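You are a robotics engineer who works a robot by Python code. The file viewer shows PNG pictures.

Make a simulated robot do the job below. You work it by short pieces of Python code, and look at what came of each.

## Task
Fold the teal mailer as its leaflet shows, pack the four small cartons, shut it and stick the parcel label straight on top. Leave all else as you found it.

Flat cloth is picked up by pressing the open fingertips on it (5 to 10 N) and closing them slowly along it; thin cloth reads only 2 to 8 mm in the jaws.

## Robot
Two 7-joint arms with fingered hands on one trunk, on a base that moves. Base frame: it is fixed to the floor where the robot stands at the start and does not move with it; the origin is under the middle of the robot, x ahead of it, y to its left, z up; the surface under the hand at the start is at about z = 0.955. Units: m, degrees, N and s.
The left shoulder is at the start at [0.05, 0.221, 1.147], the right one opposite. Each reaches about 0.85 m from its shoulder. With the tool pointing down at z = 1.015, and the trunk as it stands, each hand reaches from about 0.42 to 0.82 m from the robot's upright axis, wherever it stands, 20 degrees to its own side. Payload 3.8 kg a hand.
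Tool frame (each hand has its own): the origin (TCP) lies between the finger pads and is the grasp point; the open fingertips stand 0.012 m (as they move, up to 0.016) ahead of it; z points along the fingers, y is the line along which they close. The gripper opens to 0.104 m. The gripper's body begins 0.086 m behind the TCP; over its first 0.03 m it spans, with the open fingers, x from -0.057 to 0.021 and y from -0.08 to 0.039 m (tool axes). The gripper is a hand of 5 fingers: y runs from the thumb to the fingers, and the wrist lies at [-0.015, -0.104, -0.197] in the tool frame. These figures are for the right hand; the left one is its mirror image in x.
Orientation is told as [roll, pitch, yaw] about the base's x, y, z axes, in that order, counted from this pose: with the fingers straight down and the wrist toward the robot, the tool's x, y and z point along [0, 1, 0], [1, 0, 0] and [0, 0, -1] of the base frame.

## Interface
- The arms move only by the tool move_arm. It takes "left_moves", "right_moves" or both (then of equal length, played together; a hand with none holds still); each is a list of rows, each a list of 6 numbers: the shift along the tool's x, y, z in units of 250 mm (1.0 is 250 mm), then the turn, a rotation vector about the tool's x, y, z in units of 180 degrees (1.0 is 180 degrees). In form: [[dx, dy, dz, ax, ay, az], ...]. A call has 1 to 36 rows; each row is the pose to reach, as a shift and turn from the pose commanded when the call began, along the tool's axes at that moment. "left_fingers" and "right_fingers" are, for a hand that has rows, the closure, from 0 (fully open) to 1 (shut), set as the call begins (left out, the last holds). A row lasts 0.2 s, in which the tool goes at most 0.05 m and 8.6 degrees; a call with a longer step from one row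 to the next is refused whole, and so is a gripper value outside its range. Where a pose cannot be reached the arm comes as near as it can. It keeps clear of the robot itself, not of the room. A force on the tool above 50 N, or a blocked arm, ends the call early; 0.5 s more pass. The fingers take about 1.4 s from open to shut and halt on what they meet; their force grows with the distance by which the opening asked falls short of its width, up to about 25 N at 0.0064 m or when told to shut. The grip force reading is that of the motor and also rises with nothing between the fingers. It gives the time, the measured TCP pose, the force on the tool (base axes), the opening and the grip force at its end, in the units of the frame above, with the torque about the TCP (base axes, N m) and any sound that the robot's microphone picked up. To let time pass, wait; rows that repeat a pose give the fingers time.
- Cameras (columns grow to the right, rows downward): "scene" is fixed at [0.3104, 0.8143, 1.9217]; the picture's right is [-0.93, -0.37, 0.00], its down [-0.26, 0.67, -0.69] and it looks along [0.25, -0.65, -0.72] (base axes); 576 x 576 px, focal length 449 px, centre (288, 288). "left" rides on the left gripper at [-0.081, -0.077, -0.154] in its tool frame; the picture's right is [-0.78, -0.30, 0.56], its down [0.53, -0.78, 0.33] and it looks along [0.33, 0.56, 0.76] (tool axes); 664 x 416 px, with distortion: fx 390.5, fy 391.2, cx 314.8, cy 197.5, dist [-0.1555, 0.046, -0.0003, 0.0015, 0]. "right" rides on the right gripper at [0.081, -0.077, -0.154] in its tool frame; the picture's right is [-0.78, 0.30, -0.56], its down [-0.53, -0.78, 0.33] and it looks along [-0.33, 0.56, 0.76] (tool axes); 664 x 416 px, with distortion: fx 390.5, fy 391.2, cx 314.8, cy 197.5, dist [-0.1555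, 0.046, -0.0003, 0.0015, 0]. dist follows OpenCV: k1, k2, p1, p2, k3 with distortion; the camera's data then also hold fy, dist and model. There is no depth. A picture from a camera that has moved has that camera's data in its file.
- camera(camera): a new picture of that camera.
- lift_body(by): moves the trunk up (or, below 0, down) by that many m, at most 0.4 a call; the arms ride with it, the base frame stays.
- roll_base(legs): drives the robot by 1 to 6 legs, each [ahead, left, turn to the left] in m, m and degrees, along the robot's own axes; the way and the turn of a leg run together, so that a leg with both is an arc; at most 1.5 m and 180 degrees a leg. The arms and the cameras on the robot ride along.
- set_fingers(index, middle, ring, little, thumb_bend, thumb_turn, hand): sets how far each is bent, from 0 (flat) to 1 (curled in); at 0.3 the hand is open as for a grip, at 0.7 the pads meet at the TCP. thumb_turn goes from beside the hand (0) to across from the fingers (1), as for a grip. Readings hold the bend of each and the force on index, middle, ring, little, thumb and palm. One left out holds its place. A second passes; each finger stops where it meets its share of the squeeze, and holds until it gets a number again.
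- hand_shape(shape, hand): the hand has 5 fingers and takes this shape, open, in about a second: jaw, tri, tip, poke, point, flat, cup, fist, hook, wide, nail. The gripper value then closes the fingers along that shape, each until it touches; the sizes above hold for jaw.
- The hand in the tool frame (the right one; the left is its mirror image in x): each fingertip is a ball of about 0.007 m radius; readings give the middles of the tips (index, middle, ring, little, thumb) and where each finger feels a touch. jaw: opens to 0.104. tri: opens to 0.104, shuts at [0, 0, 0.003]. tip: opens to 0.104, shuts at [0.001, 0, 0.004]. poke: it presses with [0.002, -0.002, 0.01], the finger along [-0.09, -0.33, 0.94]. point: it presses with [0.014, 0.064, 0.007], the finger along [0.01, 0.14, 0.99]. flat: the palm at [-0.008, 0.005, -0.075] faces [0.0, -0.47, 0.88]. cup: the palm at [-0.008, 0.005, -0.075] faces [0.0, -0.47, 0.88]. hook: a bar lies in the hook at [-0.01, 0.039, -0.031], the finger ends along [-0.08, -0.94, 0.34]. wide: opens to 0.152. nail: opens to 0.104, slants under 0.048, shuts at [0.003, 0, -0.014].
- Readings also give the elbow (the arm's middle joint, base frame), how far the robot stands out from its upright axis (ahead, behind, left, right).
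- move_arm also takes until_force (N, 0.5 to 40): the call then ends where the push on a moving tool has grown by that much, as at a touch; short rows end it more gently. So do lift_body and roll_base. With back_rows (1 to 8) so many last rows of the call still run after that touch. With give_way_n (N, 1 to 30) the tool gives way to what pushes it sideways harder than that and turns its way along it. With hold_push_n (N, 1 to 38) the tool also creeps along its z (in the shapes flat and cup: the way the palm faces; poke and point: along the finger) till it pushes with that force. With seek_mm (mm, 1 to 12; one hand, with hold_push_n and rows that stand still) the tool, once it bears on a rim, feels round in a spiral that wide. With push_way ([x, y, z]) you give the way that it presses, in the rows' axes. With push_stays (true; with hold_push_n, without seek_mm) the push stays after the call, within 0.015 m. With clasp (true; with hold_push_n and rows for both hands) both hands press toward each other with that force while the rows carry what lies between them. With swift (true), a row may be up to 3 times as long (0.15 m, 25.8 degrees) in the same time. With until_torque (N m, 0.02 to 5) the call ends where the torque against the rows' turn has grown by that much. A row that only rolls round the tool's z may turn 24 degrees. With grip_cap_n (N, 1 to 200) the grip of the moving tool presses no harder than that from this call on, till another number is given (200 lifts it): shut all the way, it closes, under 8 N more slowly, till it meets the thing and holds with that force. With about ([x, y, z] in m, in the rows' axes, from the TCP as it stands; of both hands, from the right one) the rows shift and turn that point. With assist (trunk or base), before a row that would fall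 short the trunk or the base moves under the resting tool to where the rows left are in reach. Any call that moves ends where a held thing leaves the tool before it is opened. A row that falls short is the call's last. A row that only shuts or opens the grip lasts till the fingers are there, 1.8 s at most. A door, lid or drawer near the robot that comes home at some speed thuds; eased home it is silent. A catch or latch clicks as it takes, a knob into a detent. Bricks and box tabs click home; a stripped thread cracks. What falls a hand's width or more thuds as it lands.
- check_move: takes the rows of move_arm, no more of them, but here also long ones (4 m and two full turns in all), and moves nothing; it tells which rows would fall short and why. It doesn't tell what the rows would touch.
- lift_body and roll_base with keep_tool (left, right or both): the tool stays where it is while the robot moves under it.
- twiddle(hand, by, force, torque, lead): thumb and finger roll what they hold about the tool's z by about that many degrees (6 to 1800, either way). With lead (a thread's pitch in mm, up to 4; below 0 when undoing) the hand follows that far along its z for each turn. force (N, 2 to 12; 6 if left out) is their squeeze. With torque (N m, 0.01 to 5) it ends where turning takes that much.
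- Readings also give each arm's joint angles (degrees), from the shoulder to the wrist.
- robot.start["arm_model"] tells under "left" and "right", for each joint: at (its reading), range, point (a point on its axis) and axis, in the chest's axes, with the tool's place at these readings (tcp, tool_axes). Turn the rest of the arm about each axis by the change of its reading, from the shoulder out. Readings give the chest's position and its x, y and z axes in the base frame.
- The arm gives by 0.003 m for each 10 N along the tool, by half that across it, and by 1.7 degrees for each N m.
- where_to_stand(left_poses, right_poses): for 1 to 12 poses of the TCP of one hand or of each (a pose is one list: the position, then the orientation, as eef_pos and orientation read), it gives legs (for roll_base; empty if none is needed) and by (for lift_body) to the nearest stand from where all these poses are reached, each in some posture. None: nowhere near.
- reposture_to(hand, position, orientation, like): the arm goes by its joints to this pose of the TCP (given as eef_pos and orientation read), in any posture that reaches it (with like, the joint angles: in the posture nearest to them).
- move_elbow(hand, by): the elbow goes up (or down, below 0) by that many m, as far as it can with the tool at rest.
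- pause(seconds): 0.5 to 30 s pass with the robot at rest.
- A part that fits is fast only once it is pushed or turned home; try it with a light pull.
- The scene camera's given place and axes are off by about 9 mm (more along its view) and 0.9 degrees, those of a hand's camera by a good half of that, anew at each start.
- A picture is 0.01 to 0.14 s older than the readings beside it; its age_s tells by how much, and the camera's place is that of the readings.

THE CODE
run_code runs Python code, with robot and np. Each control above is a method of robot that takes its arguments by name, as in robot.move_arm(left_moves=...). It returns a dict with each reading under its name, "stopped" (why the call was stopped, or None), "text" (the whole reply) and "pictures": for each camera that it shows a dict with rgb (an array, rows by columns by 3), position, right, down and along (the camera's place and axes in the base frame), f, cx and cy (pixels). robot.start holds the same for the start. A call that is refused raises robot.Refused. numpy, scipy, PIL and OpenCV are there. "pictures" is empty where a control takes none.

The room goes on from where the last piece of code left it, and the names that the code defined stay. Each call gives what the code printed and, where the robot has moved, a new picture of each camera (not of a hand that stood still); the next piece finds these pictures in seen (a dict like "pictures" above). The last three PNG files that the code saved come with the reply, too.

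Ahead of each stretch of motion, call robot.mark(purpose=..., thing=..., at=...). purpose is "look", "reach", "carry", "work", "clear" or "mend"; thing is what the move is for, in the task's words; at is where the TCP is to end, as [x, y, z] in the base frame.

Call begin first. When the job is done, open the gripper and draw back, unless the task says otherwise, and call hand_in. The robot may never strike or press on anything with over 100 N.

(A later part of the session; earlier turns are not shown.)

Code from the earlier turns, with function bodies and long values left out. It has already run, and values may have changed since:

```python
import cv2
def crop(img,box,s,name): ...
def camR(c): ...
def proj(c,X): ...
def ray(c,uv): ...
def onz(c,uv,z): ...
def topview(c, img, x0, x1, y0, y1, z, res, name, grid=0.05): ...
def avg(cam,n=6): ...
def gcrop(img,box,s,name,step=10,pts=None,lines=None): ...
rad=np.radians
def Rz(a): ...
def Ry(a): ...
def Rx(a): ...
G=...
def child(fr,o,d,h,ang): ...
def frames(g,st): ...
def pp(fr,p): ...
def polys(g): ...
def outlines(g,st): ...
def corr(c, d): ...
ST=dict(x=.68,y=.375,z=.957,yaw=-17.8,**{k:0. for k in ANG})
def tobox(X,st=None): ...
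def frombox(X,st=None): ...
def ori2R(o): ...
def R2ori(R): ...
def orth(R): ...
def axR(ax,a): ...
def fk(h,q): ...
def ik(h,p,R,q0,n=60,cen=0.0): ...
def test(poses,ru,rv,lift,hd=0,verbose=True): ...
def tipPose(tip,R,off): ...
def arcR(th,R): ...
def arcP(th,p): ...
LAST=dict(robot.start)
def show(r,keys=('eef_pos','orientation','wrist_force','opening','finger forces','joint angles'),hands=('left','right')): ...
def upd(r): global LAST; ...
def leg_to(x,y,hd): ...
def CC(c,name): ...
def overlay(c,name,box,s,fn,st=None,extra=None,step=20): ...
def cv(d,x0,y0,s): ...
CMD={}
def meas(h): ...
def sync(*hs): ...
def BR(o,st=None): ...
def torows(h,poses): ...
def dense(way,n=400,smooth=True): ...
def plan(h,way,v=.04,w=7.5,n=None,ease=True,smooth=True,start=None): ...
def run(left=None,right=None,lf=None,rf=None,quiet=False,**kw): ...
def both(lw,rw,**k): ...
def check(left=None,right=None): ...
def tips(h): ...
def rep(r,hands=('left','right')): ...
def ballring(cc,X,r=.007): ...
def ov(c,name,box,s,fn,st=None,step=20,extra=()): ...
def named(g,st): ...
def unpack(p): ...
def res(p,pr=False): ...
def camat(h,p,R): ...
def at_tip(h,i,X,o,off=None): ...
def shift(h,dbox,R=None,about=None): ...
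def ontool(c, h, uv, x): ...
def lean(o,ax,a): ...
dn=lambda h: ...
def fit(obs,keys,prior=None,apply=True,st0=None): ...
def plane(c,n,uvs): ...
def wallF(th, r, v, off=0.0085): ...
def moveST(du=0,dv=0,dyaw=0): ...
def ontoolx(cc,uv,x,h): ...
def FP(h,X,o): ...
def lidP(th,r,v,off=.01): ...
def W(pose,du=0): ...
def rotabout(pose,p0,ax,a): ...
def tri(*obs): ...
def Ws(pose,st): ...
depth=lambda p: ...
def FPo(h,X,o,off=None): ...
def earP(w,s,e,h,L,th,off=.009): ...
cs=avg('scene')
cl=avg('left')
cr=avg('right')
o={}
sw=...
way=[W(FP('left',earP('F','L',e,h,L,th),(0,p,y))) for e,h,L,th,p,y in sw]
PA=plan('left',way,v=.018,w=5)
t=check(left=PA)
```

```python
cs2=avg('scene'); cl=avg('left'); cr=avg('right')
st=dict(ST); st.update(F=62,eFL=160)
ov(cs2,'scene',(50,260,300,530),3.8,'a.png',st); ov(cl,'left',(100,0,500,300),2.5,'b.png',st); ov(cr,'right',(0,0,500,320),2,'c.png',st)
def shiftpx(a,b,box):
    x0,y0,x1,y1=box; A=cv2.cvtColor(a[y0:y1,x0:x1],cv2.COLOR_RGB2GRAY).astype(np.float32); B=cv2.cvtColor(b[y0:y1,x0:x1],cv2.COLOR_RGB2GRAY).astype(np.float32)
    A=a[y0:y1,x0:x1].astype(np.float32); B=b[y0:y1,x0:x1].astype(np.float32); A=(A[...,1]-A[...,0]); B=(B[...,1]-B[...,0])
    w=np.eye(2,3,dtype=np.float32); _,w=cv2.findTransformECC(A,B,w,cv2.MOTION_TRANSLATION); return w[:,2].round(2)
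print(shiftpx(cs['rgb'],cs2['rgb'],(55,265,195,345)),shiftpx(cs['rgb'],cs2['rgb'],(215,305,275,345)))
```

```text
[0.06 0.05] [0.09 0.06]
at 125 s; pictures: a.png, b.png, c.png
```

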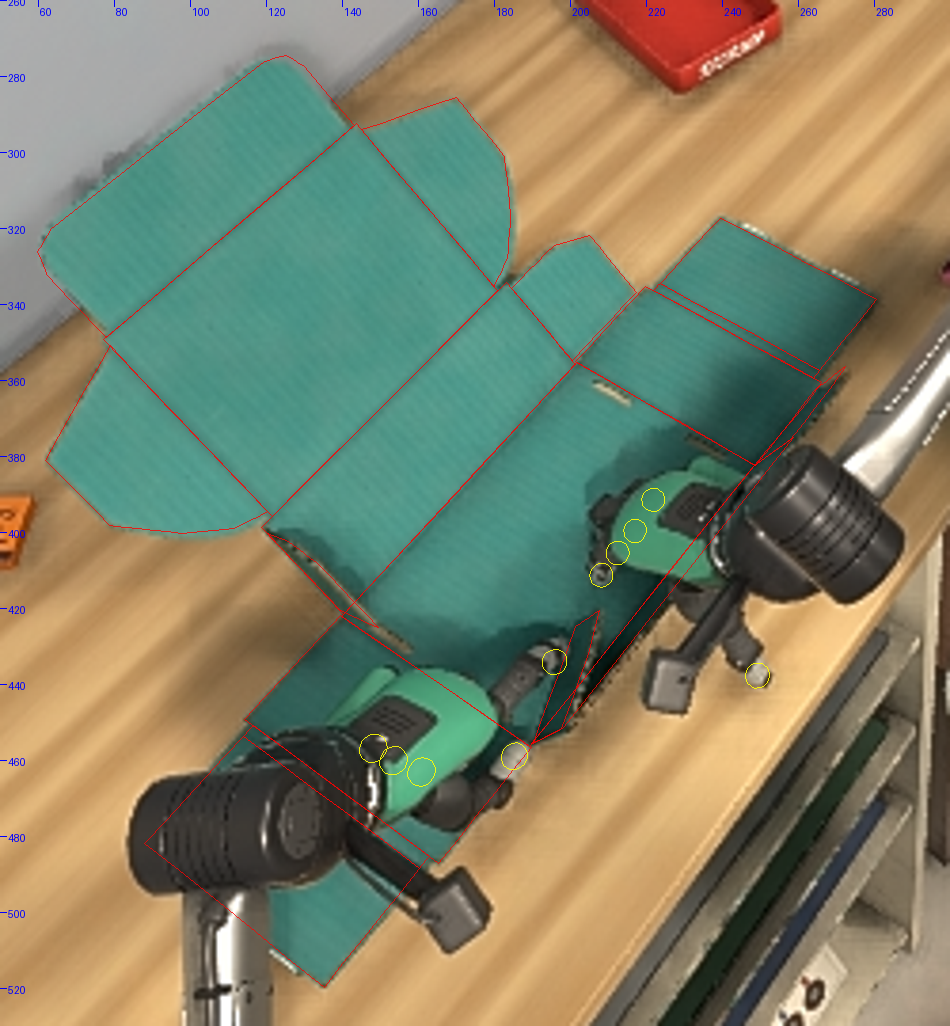

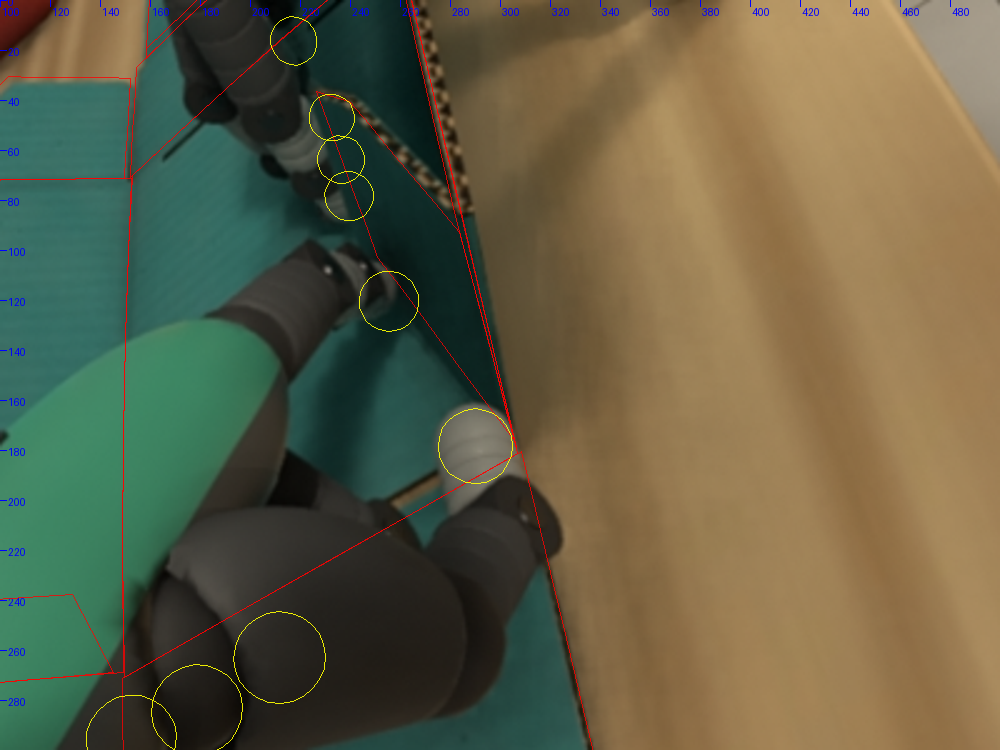

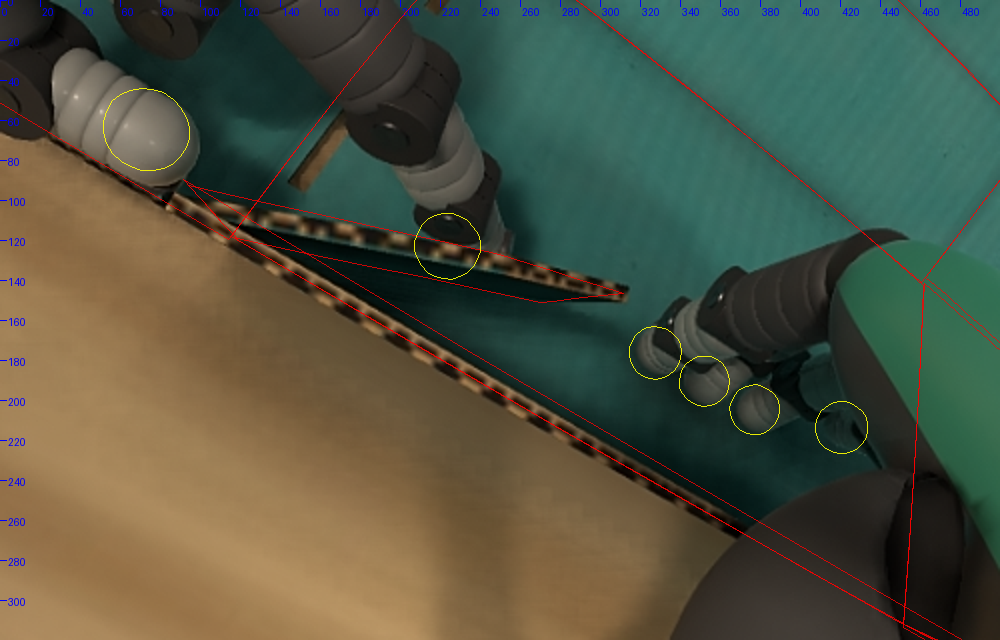

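```python
ST.update(F=61,eFL=86,eBL=84)
pts=[(earP('F','L',138,.030,.054,61),2,-81),(earP('F','L',100,.032,.055,62),2,-79),([-0.04,0.15,0.048],3,-77),([-0.04,0.23,0.042],5,-74),([-0.04,0.288,0.024],7,-72)]
PL=plan('left',[W(FP('left',X,(0,p,y))) for X,p,y in pts],v=.028); print(len(PL))
k=4
def onF(th,h,v,dp=0): # right pinch on the front wall, box frame
    t=rad(th); return (np.array([-G['a']-h*np.cos(t),v,h*np.sin(t)-.0008]),ori2R((0,th-90+dp,0)))
pin=onF(61,.05,-.03,dp=6); print(pin[0])
pr0=CMD['right']
PR=plan('right',[shift('right',[0,-.003,.016]),W(pin)],v=.02,w=8); print(len(PR))
t=check(left=PL,right=[pr0]*k+PR)
if 'every row' in t:
    robot.mark(purpose='clear',thing='teal mailer: front left ear',at=[float(v) for v in PL[k-1][0]])
    r=run(left=PL[:k],quiet=True)
    robot.mark(purpose='reach',thing='teal mailer: front wall and left side wall',at=[float(v) for v in PR[-1][0]])
    r=run(left=PL[k:],right=PR,rf=1,grip_cap_n=20)
    print(LAST['left_elbow'],LAST['right_grip_force'])
```

```text
10
[-0.09842227 -0.03        0.04293099]
5
check: every row is in reach
left fingertips at the last pose, as now bent (base frame): [[0.718, 0.688, 0.976], [0.719, 0.787, 1.021], [0.734, 0.791, 1.027], [0.746, 0.792, 1.031], [0.696, 0.75, 0.986]]
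right fingertips at the last pose, as now bent (base frame): [[0.646, 0.378, 1.008], [0.644, 0.361, 1.008], [0.64, 0.344, 1.012], [0.628, 0.331, 1.028], [0.536, 0.393, 0.968]]
t 128.6 stopped: None ["left joints allow a turn about the tool's z of: [130.0, -60.0]", "right joints allow a turn about the tool's z of: [280.0, -70.0]"]
  left box [-0.0599  0.3893  0.0027] ori [  0.1   7.  -72.2] err [ 0.5  1.1 -6.6] F [-1.   0.3  0.1] ff [0.1, 0.0, 0.1, 0.1, 0.1, 0.1] open 0.0505 q [24.5, 95.8, -16.9, 102.7, 120.9, -71.8, -59.5]
     idx [-0.0422  0.2927  0.0161] mid [-0.0501  0.3926  0.0613] thumb [-0.0665  0.352   0.0257]
  right box [-0.1002 -0.0307  0.0339] ori [  0.3 -20.3  -0.1] err [-1.8 -0.7 -9. ] F [ 0.6 -0.4  0.4] ff [0.0, 0.0, 0.0, 0.0, 0.1, 0.0] open 0.0478 q [109.5, 38.1, -100.8, 140.6, -144.1, 89.2, -79.2]
     idx [-0.0746 -0.0246  0.0396] mid [-0.0672 -0.0416  0.0415] thumb [-0.1307 -0.0308  0.0206]
[0.4098, 0.9932, 1.177] 0.1
at 129 s; pictures: scene, right, left
```

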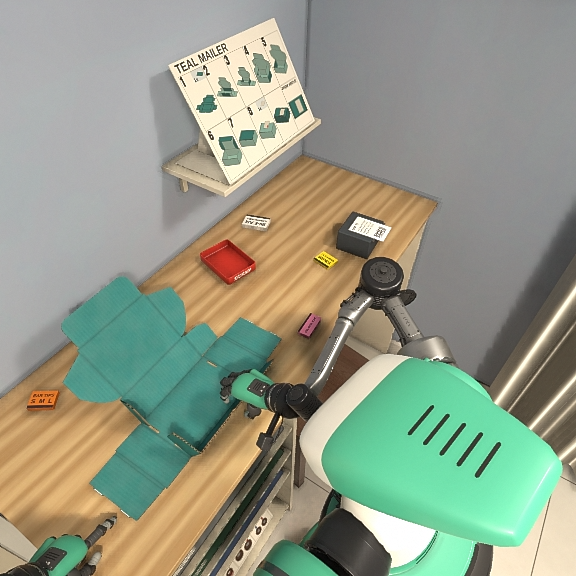

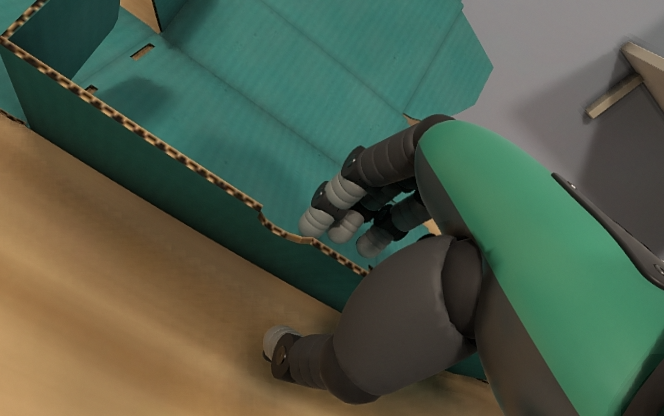

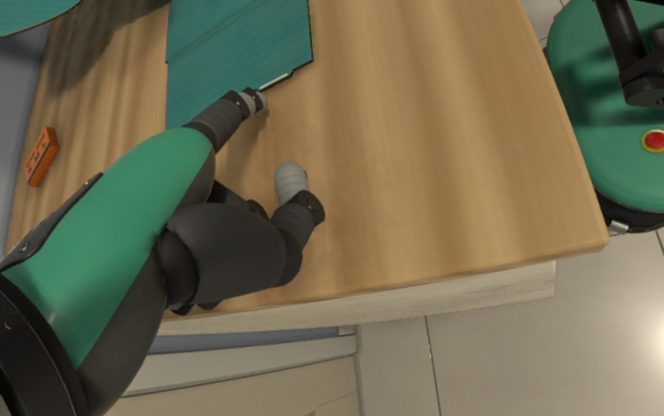

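```python
cs=avg('scene'); cl=avg('left'); cr=avg('right')
ov(cs,'scene',(50,260,300,530),3.8,'a.png'); ov(cl,'left',(0,0,664,416),1.6,'b.png'); ov(cr,'right',(0,0,664,416),1.6,'c.png')
```

```text
at 130 s; pictures: a.png, b.png, c.png
```

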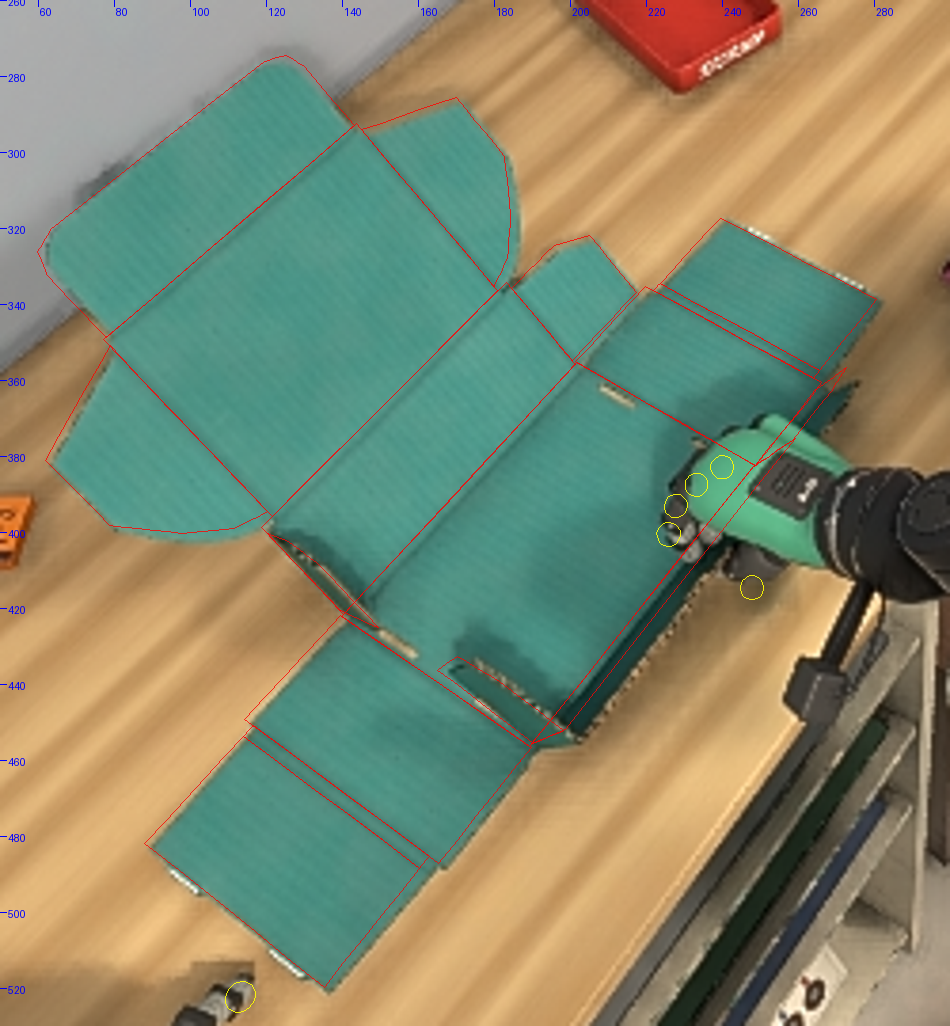

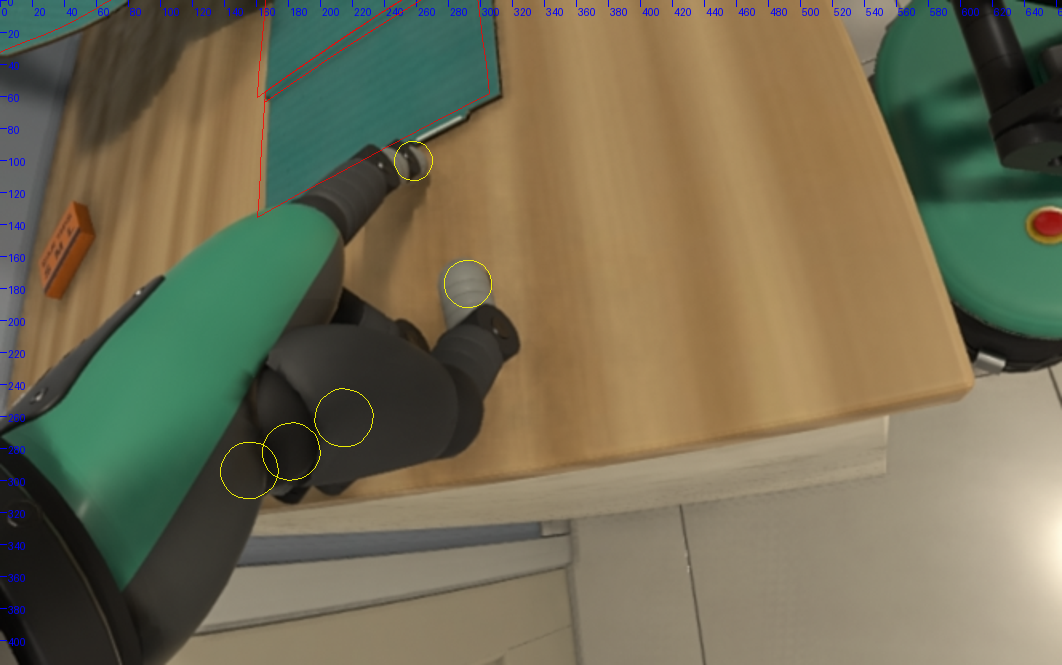

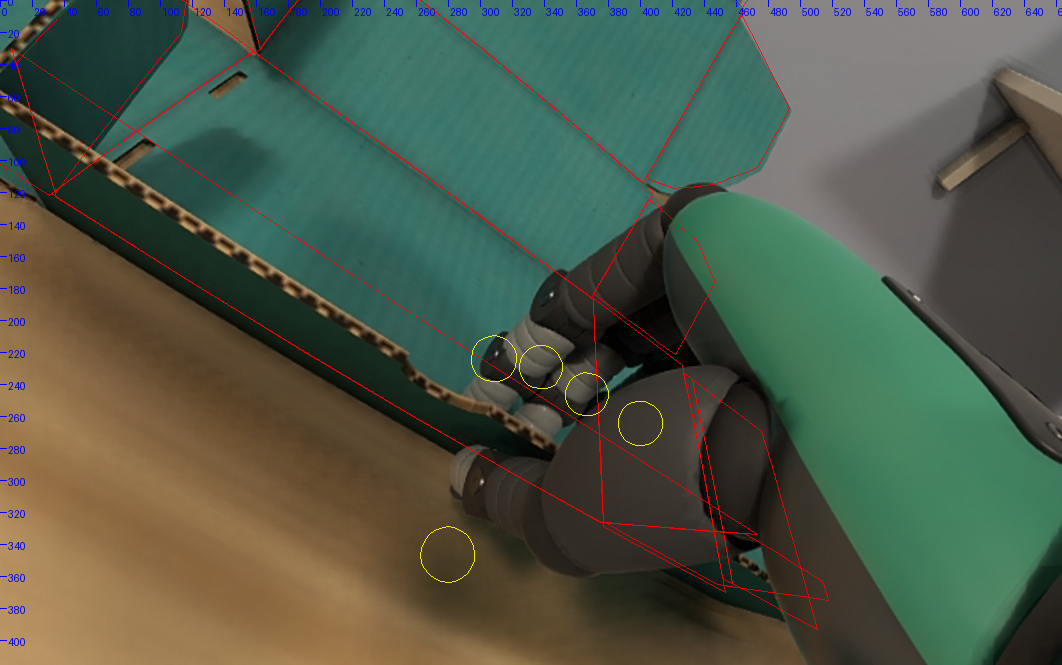

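```python
sync()
ST.update(F=52); moveST(-.003,0,0)
u_ax=Rz(ST['yaw'])@np.array([1.,0,0]); v_ax=Rz(ST['yaw'])@np.array([0,1.,0])
R_flat=CMD['right']; pivR=frombox([0,-.268,-.001])
PR=plan('right',[rotabout(R_flat,pivR,u_ax,6.0)],v=.008,w=2.2); print(len(PR))
PL=plan('left',[W(FP('left',[-.03,.283,.014],(0,7,-76)))],n=len(PR))
t=check(left=PL,right=PR)
if 'every row' in t:
    robot.mark(purpose='work',thing='teal mailer: lift the left side wall off the table',at=[float(v) for v in PR[-1][0]])
    r=run(left=PL,right=PR); print(LAST['right_grip_force'])
```

```text
5
check: every row is in reach
left fingertips at the last pose, as now bent (base frame): [[0.716, 0.679, 0.973], [0.732, 0.779, 1.018], [0.747, 0.782, 1.023], [0.759, 0.782, 1.027], [0.706, 0.743, 0.983]]
right fingertips at the last pose, as now bent (base frame): [[0.601, 0.381, 1.016], [0.595, 0.366, 1.012], [0.59, 0.349, 1.013], [0.582, 0.334, 1.024], [0.581, 0.38, 1.008]]
t 131.8 stopped: None ['right_touch: [[0.0058, 0.0033, 0.0036], [-0.0105, -0.0002, 0.0025], [-0.0258, -0.0014, 0.0], -, [0.0003, -0.001, 0.0016]]', "left joints allow a turn about the tool's z of: [130.0, -60.0]", "right joints allow a turn about the tool's z of: [280.0, -60.0]"]
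  left box [-0.0413  0.3843  0.0023] ori [  0.    6.6 -75.9] err [ 2.1 -0.2  3. ] F [-1.  -0.1 -0.8] ff [0.1, 0.0, 0.1, 0.1, 0.1, 0.0] open 0.0505 q [30.2, 81.1, -12.7, 98.5, 109.0, -84.5, -57.9]
     idx [-0.0298  0.2868  0.0164] mid [-0.0313  0.3874  0.0609] thumb [-0.0503  0.3476  0.0255]
  right box [-0.0978 -0.0336  0.0578] ori [  6.3 -20.3  -2.2] err [-0.6  2.1 -0.7] F [-0.2 -0.1 -0.1] ff [9.1, 5.9, 2.5, 0.1, 17.2, 0.0] open 0.0009 q [110.2, 43.5, -97.0, 142.7, -141.5, 85.2, -78.7]
     idx [-0.0896 -0.0276  0.0574] mid [-0.0924 -0.0449  0.0557] thumb [-0.1031 -0.0321  0.0537]
20.0
at 132 s; pictures: scene, right, left
```

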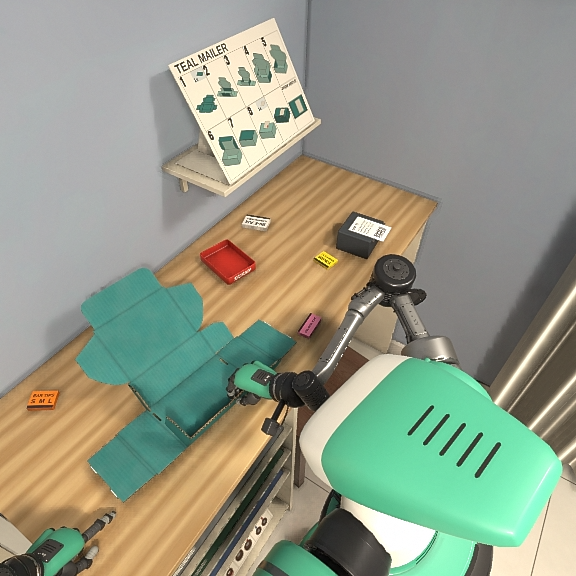

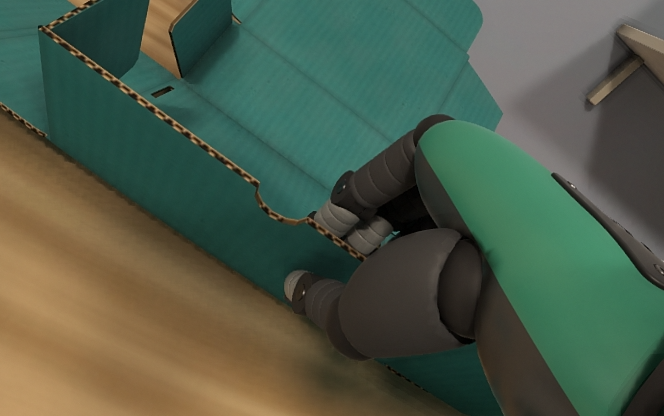

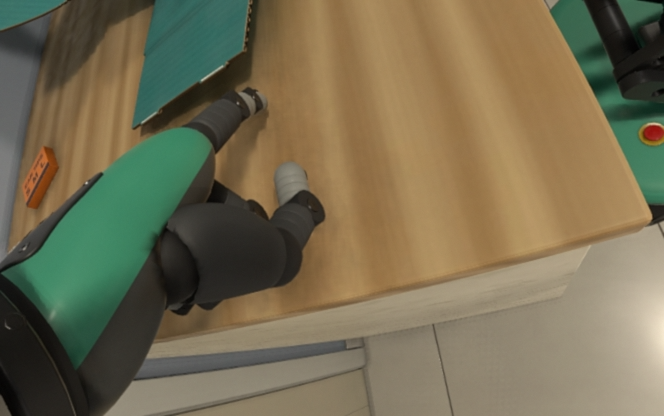

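```python
cs=avg('scene'); cl=avg('left'); cr=avg('right')
gcrop(cs['rgb'],(60,250,310,520),4,'a.png',10); gcrop(cl['rgb'],(80,0,330,160),4,'b.png',10); gcrop(cr['rgb'],(0,0,400,300),2.6,'c.png',20)
```

```text
at 132 s; pictures: a.png, b.png, c.png
```

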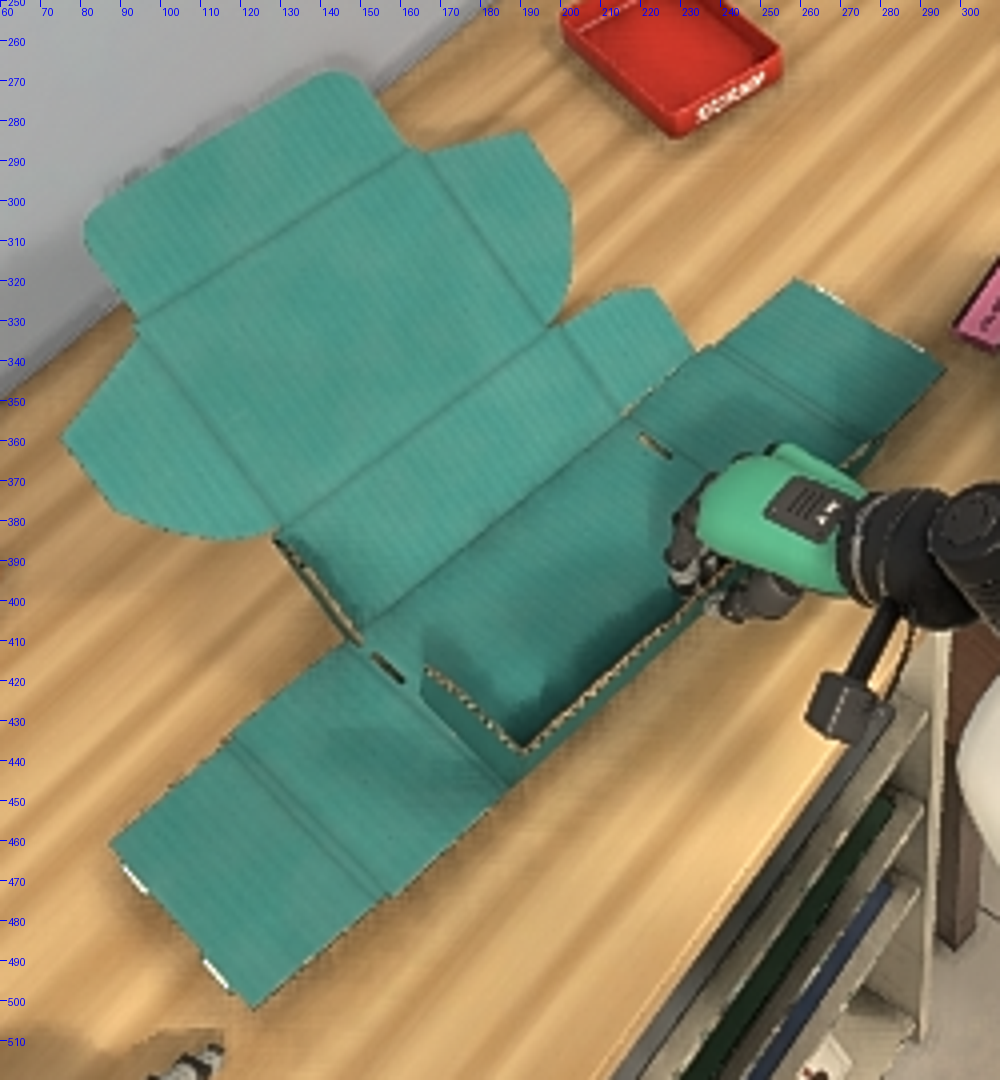

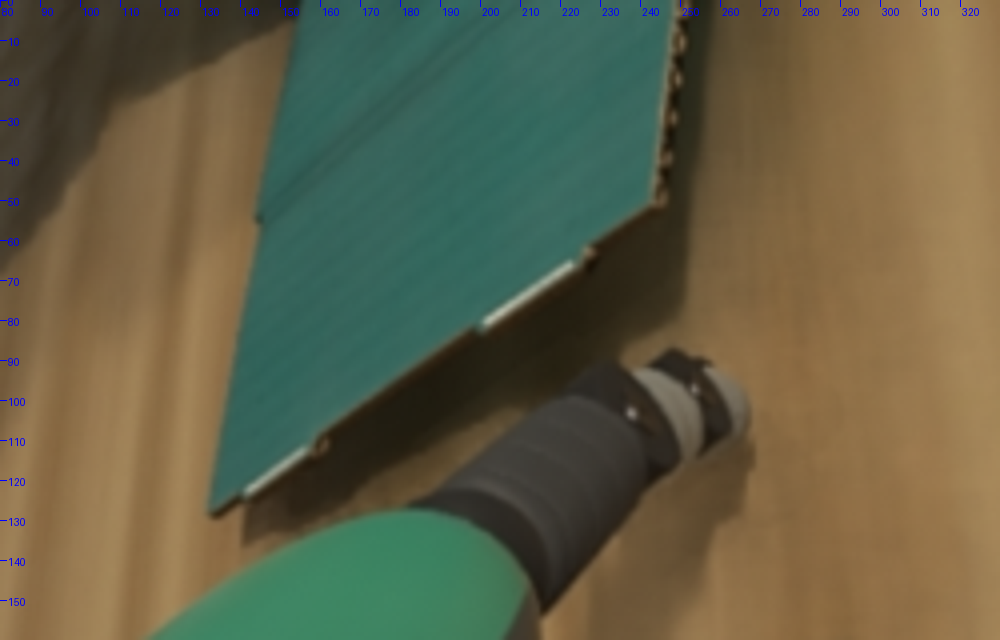

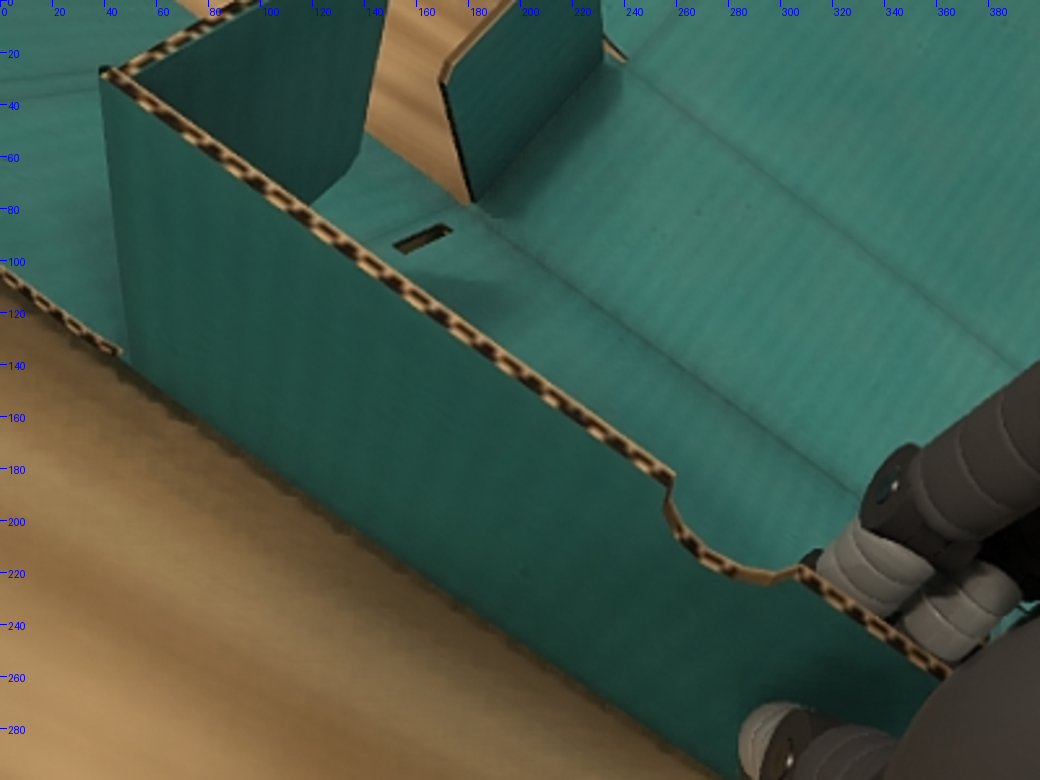

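```python
o=cv({'innBR':(797,278),'innFR':(947,369),'slotBR':(656,446),'innBL':(108,845),'innFL':(254,1009),'slotBL':(389,668),'d1L':(62,437),'d1R':(525,131),'lid0R':(550,327),'lid0L':(281,524),'topFL':(524,752),'e1FL':(425,668)},60,250,4)
ol=cv({'innBL':(209,514),'innFL':(660,201)},80,0,4)
orr=cv({'topFL':(103,70),'nL':(672,476),'nR':(800,569),'slotBL':(423,239),'baseFL':(127,358),'e0BL':(472,203),'e1BL':(443,83)},0,0,2.6)
st0=dict(ST); st0.update(yaw=-20,pitch=5,roll=2,F=62)
stL=fit([('scene',cs,o),('left',cl,ol),('right',cr,orr)],['x','y','z','yaw','pitch','roll','F','B','eFL','eBL'],apply=False,st0=st0)
N=named(G,stL)
for k in ['innFL','innBL','innFR','innBR','baseFL','baseFR','baseBL','baseBR']: print(k,(N[k]-[0,0,ST['z']]).round(4))
ov(cs,'scene',(60,250,310,530),3.8,'a.png',stL); ov(cl,'left',(0,0,664,416),1.6,'b.png',stL); ov(cr,'right',(0,0,664,416),1.6,'c.png',stL)
```

```text
fit rms 4.29 {'x': '0.6866+-0.0005', 'y': '0.3780+-0.0004', 'z': '0.9665+-0.0006', 'yaw': '-19.0+-0.1', 'pitch': '10.2+-0.4', 'roll': '0.9+-0.2', 'F': '58.9+-0.9', 'B': '65.2+-0.7', 'eFL': '88.1+-1.0', 'eBL': '94.2+-0.9'}
innFL [0.7101 0.6503 0.0255]
innBL [0.837  0.6067 0.0014]
innFR [0.5363 0.1493 0.017 ]
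innBR [ 0.6632  0.1057 -0.0071]
baseFL [0.6536 0.5056 0.0241]
baseFR [0.5815 0.2978 0.0206]
baseBL [ 0.7917  0.4582 -0.0021]
baseBR [ 0.7197  0.2503 -0.0057]
at 132 s; pictures: a.png, b.png, c.png
```

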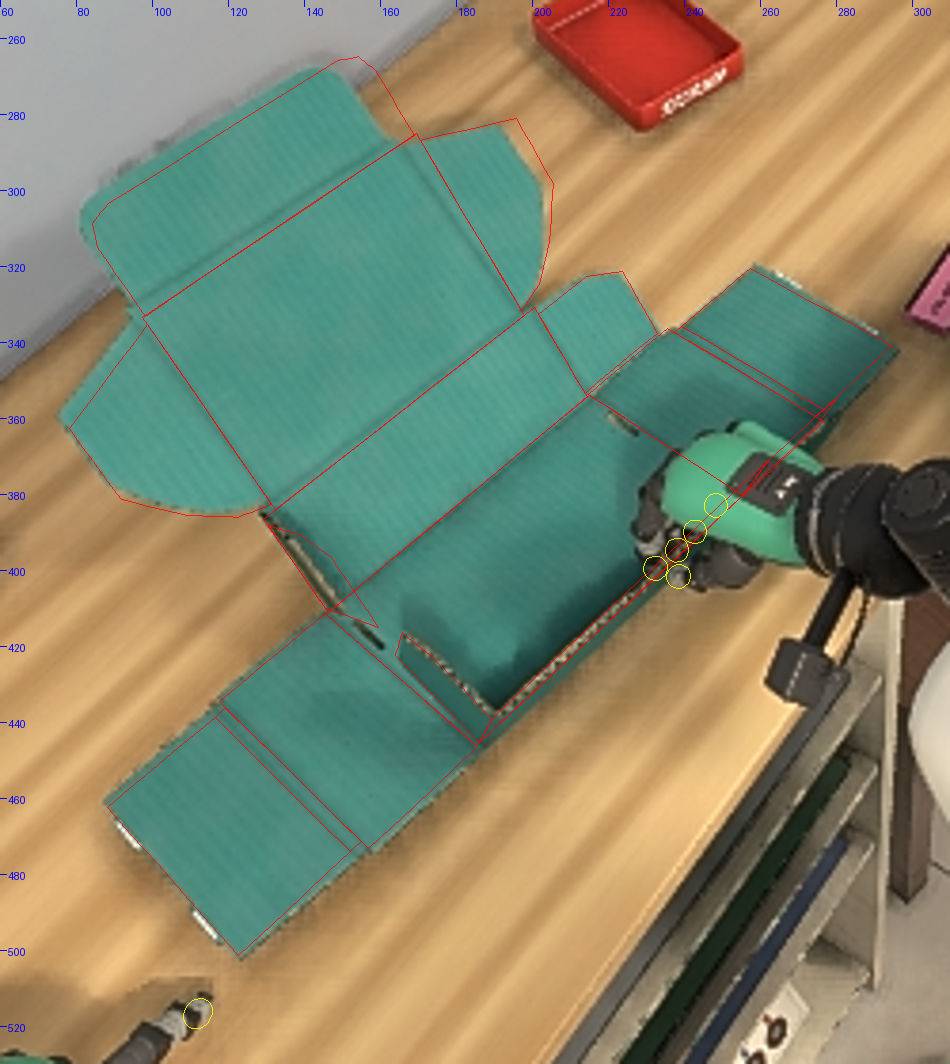

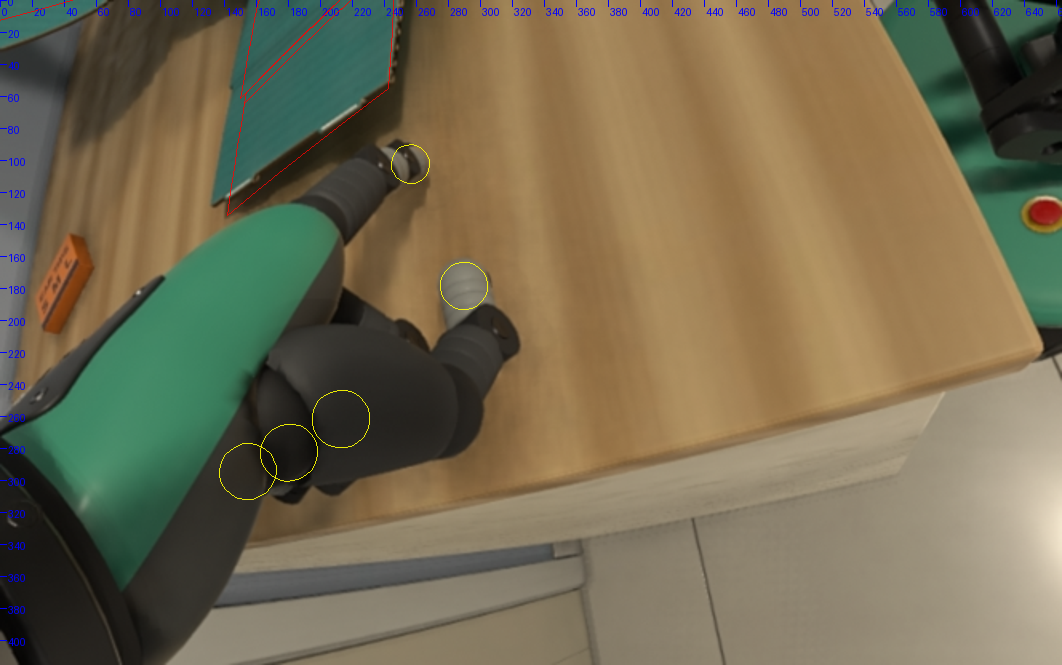

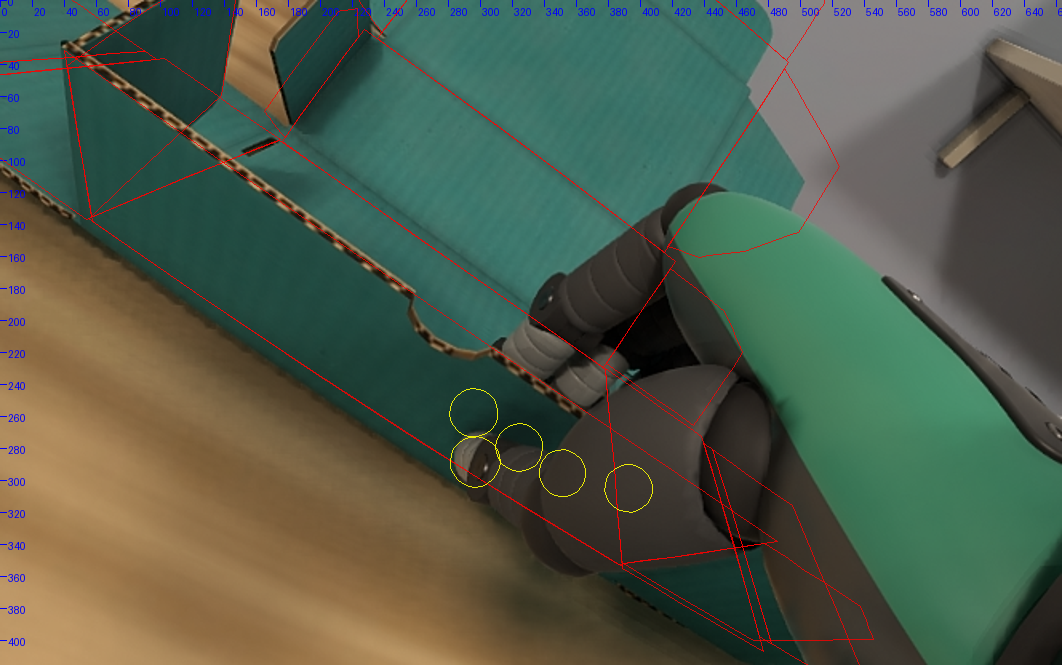

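```python
orr=cv({'topFL':(103,70),'nL':(672,476),'nR':(800,569),'slotBL':(423,239),'baseFL':(127,358),'e0BL':(443,83),'e0FL':(358,155)},0,0,2.6)
stL=fit([('scene',cs,o),('left',cl,ol),('right',cr,orr)],['x','y','z','yaw','pitch','roll','F','B','eFL','eBL'],apply=False,st0=st0)
N=named(G,stL)
for k in ['innFL','innBL','innFR','innBR','baseFL','baseFR','baseBL','baseBR']: print(k,(N[k]-[0,0,ST['z']]).round(4))
ov(cs,'scene',(60,250,310,530),3.8,'a.png',stL); ov(cl,'left',(0,0,664,416),1.6,'b.png',stL); ov(cr,'right',(0,0,664,416),1.6,'c.png',stL)
```

```text
fit rms 0.69 {'x': '0.6818+-0.0005', 'y': '0.3792+-0.0004', 'z': '0.9714+-0.0006', 'yaw': '-19.4+-0.1', 'pitch': '7.2+-0.3', 'roll': '1.5+-0.2', 'F': '64.0+-0.7', 'B': '49.0+-0.9', 'eFL': '87.6+-0.7', 'eBL': '84.8+-1.3'}
innFL [0.7069 0.6514 0.0295]
innBL [0.8345 0.6064 0.0123]
innFR [0.5292 0.1519 0.016 ]
innBR [ 0.6567  0.107  -0.0012]
baseFL [0.6493 0.5072 0.0263]
baseFR [0.5755 0.3    0.0207]
baseBL [0.7881 0.4583 0.0076]
baseBR [0.7144 0.2511 0.002 ]
at 132 s; pictures: a.png, b.png, c.png
```

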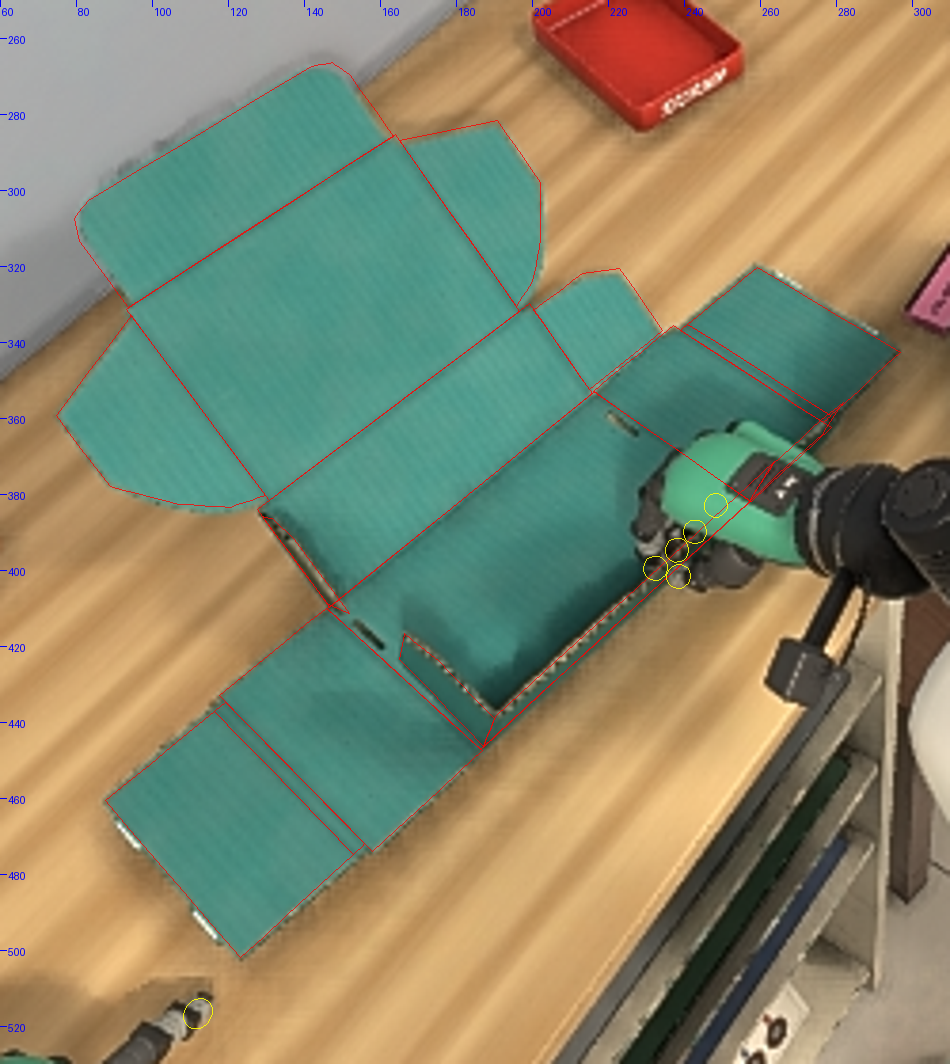

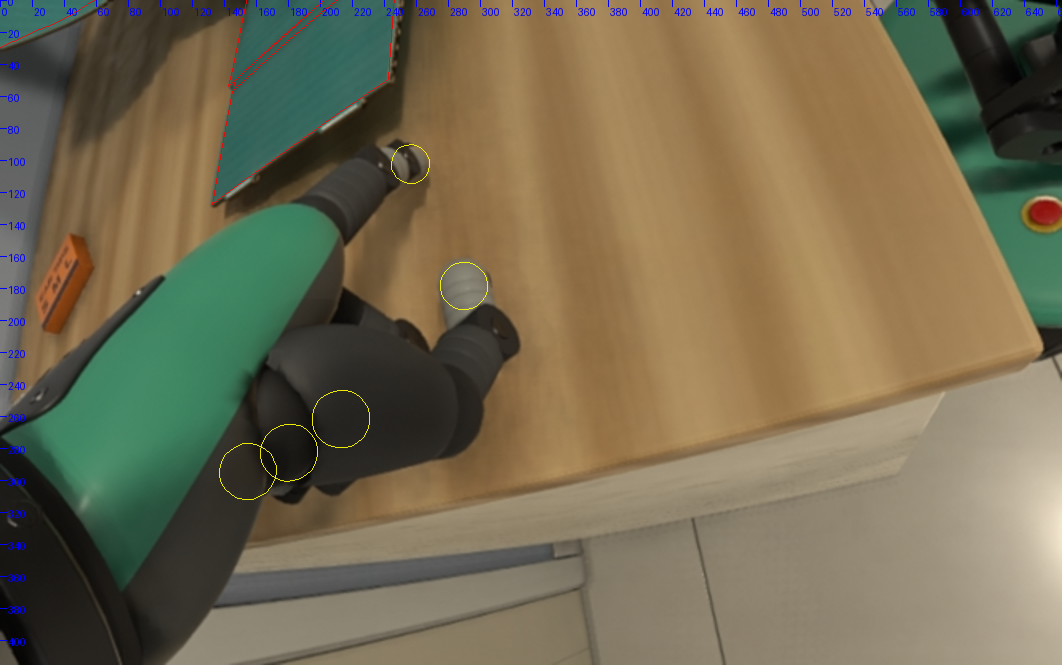

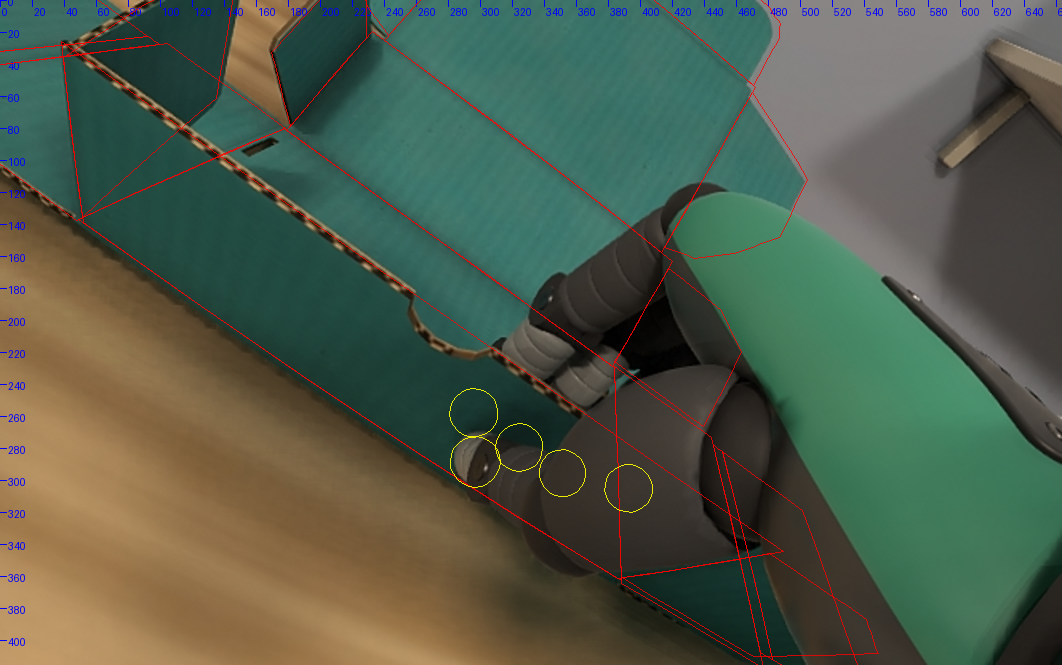

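```python
def panelT(st,k):
    O,e1,e2,n=frames(G,st)[k]; return O,np.stack([e1,e2,np.cross(e1,e2)],1)
def carry(pose,stA,stB,k):
    Oa,Ra=panelT(stA,k); Ob,Rb=panelT(stB,k); return (Ob+Rb@Ra.T@(pose[0]-Oa),Rb@Ra.T@pose[1])
def st_anchor(st,key,X,**kw):
    s=dict(st); s.update(kw); d=np.array(X)-named(G,s)[key]; s['x']+=d[0]; s['y']+=d[1]; s['z']+=d[2]; return s
Z0=ST['z']; XBR=named(G,stL)['innBR'].copy(); XBR[2]=Z0
grip0=meas('right'); gripC=CMD['right']
stUp=st_anchor(stL,'innBR',XBR,pitch=9.5,roll=3.5,F=66,yaw=-18.5)
stT=st_anchor(stL,'innBR',XBR,pitch=0,roll=0,F=87,yaw=-18.0)
print({k:round(float(v),4) for k,v in stT.items()})
N=named(G,stUp)
for k in ['innFL','innBL','innFR']: print(k,tobox(N[k],stT).round(4))
ST.update(stT)
Rup=carry(gripC,stL,stUp,'F'); print(tobox(Rup[0]).round(4),R2ori(Rz(-ST['yaw'])@Rup[1]).round(1))
print('tip now',tobox(tips('left')[0]).round(4),R2ori(Rz(-ST['yaw'])@CMD['left'][1]).round(1))
PR=plan('right',[Rup],v=.006,w=2); 
PL=plan('left',[W(FP('left',[-.04,.285,.012],(0,7,-72)))],n=len(PR))
PL2=plan('left',[W(FP('left',[-.036,.249,.012],(0,7,-74)))],v=.014,start=PL[-1])
print(len(PR),len(PL2))
t=check(left=PL+PL2,right=PR)
```

```text
{'x': 0.6738, 'y': 0.3802, 'z': 0.9573, 'yaw': -18.0, 'F': 87.0, 'B': 48.9699, 'eFL': 87.6124, 'eFR': 0.0, 'eBL': 84.7856, 'eBR': 0.0, 'oL': 0.0, 'oR': 0.0, 'sL': 0.0, 'sR': 0.0, 'iL': 0.0, 'iR': 0.0, 'lid': -0.0941, 'dL': 0.0, 'dR': 0.0, 'T': 0.0, 'pitch': 0.0, 'roll': 0.0}
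innFL [-0.0563  0.2653  0.0544]
innBL [0.0781 0.2641 0.0319]
innFR [-0.0663 -0.264   0.0225]
[-0.0776 -0.0339  0.0741] [  9.2 -16.1   4.7]
tip now [-0.0521  0.2984  0.0164] [  0.    7.  -68.9]
4 4
check: every row is in reach
left fingertips at the last pose, as now bent (base frame): [[0.717, 0.631, 0.971], [0.742, 0.729, 1.016], [0.757, 0.731, 1.022], [0.769, 0.73, 1.026], [0.713, 0.696, 0.981]]
right fingertips at the last pose, as now bent (base frame): [[0.597, 0.377, 1.031], [0.592, 0.361, 1.028], [0.588, 0.346, 1.028], [0.581, 0.33, 1.037], [0.584, 0.376, 1.028]]
at 132 s; pictures: scene
```

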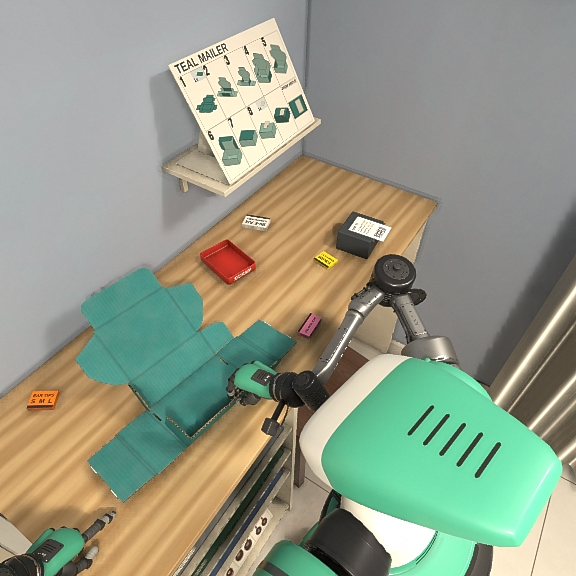

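```python
PL=plan('left',[W(FP('left',[-.038,.288,.0125],(0,7,-72))),W(FP('left',[-.03,.248,.0115],(0,7,-75)))],v=.008); print(len(PL))
robot.mark(purpose='reach',thing='teal mailer: left side wall',at=[float(v) for v in PL[-1][0]])
r=run(left=PL,right=PR)
cs=avg('scene'); cl=avg('left'); cr=avg('right')
ov(cs,'scene',(60,250,310,530),3.8,'a.png',stUp); ov(cl,'left',(0,0,664,416),1.6,'b.png',stUp); ov(cr,'right',(0,0,664,416),1.6,'c.png',stUp)
```

```text
9
t 134.1 stopped: None ['right_touch: [[0.0065, 0.0021, 0.0029], [-0.0114, -0.0001, 0.0026], [-0.0273, -0.0017, 0.0005], -, [-0.0001, -0.001, 0.0018]]', "left joints allow a turn about the tool's z of: [120.0, -130.0]", "right joints allow a turn about the tool's z of: [290.0, -60.0]"]
  left box [-4.580e-02  3.486e-01 -3.000e-04] ori [  0.2   6.7 -75.1] err [-0.7 -0.6  2.9] F [-0.4  0.3 -0.8] ff [0.2, 0.1, 0.0, 0.0, 0.1, 0.0] open 0.0505 q [45.3, 66.2, -20.6, 95.8, 98.5, -93.7, -56.1]
     idx [-0.033   0.2512  0.0136] mid [-0.0361  0.3517  0.0583] thumb [-0.0544  0.3117  0.0228]
  right box [-0.0794 -0.0332  0.0726] ori [  9.1 -16.4   4.8] err [-1.8  0.8 -1.5] F [0.1 0.4 0.8] ff [8.4, 7.6, 1.1, 0.0, 16.9, 0.0] open 0.0001 q [111.4, 47.0, -93.0, 141.3, -133.1, 81.0, -82.4]
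     idx [-0.0721 -0.0261  0.072 ] mid [-0.0727 -0.0436  0.0695] thumb [-0.0847 -0.0329  0.0691]
at 135 s; pictures: scene, right, left, a.png, b.png, c.png
```

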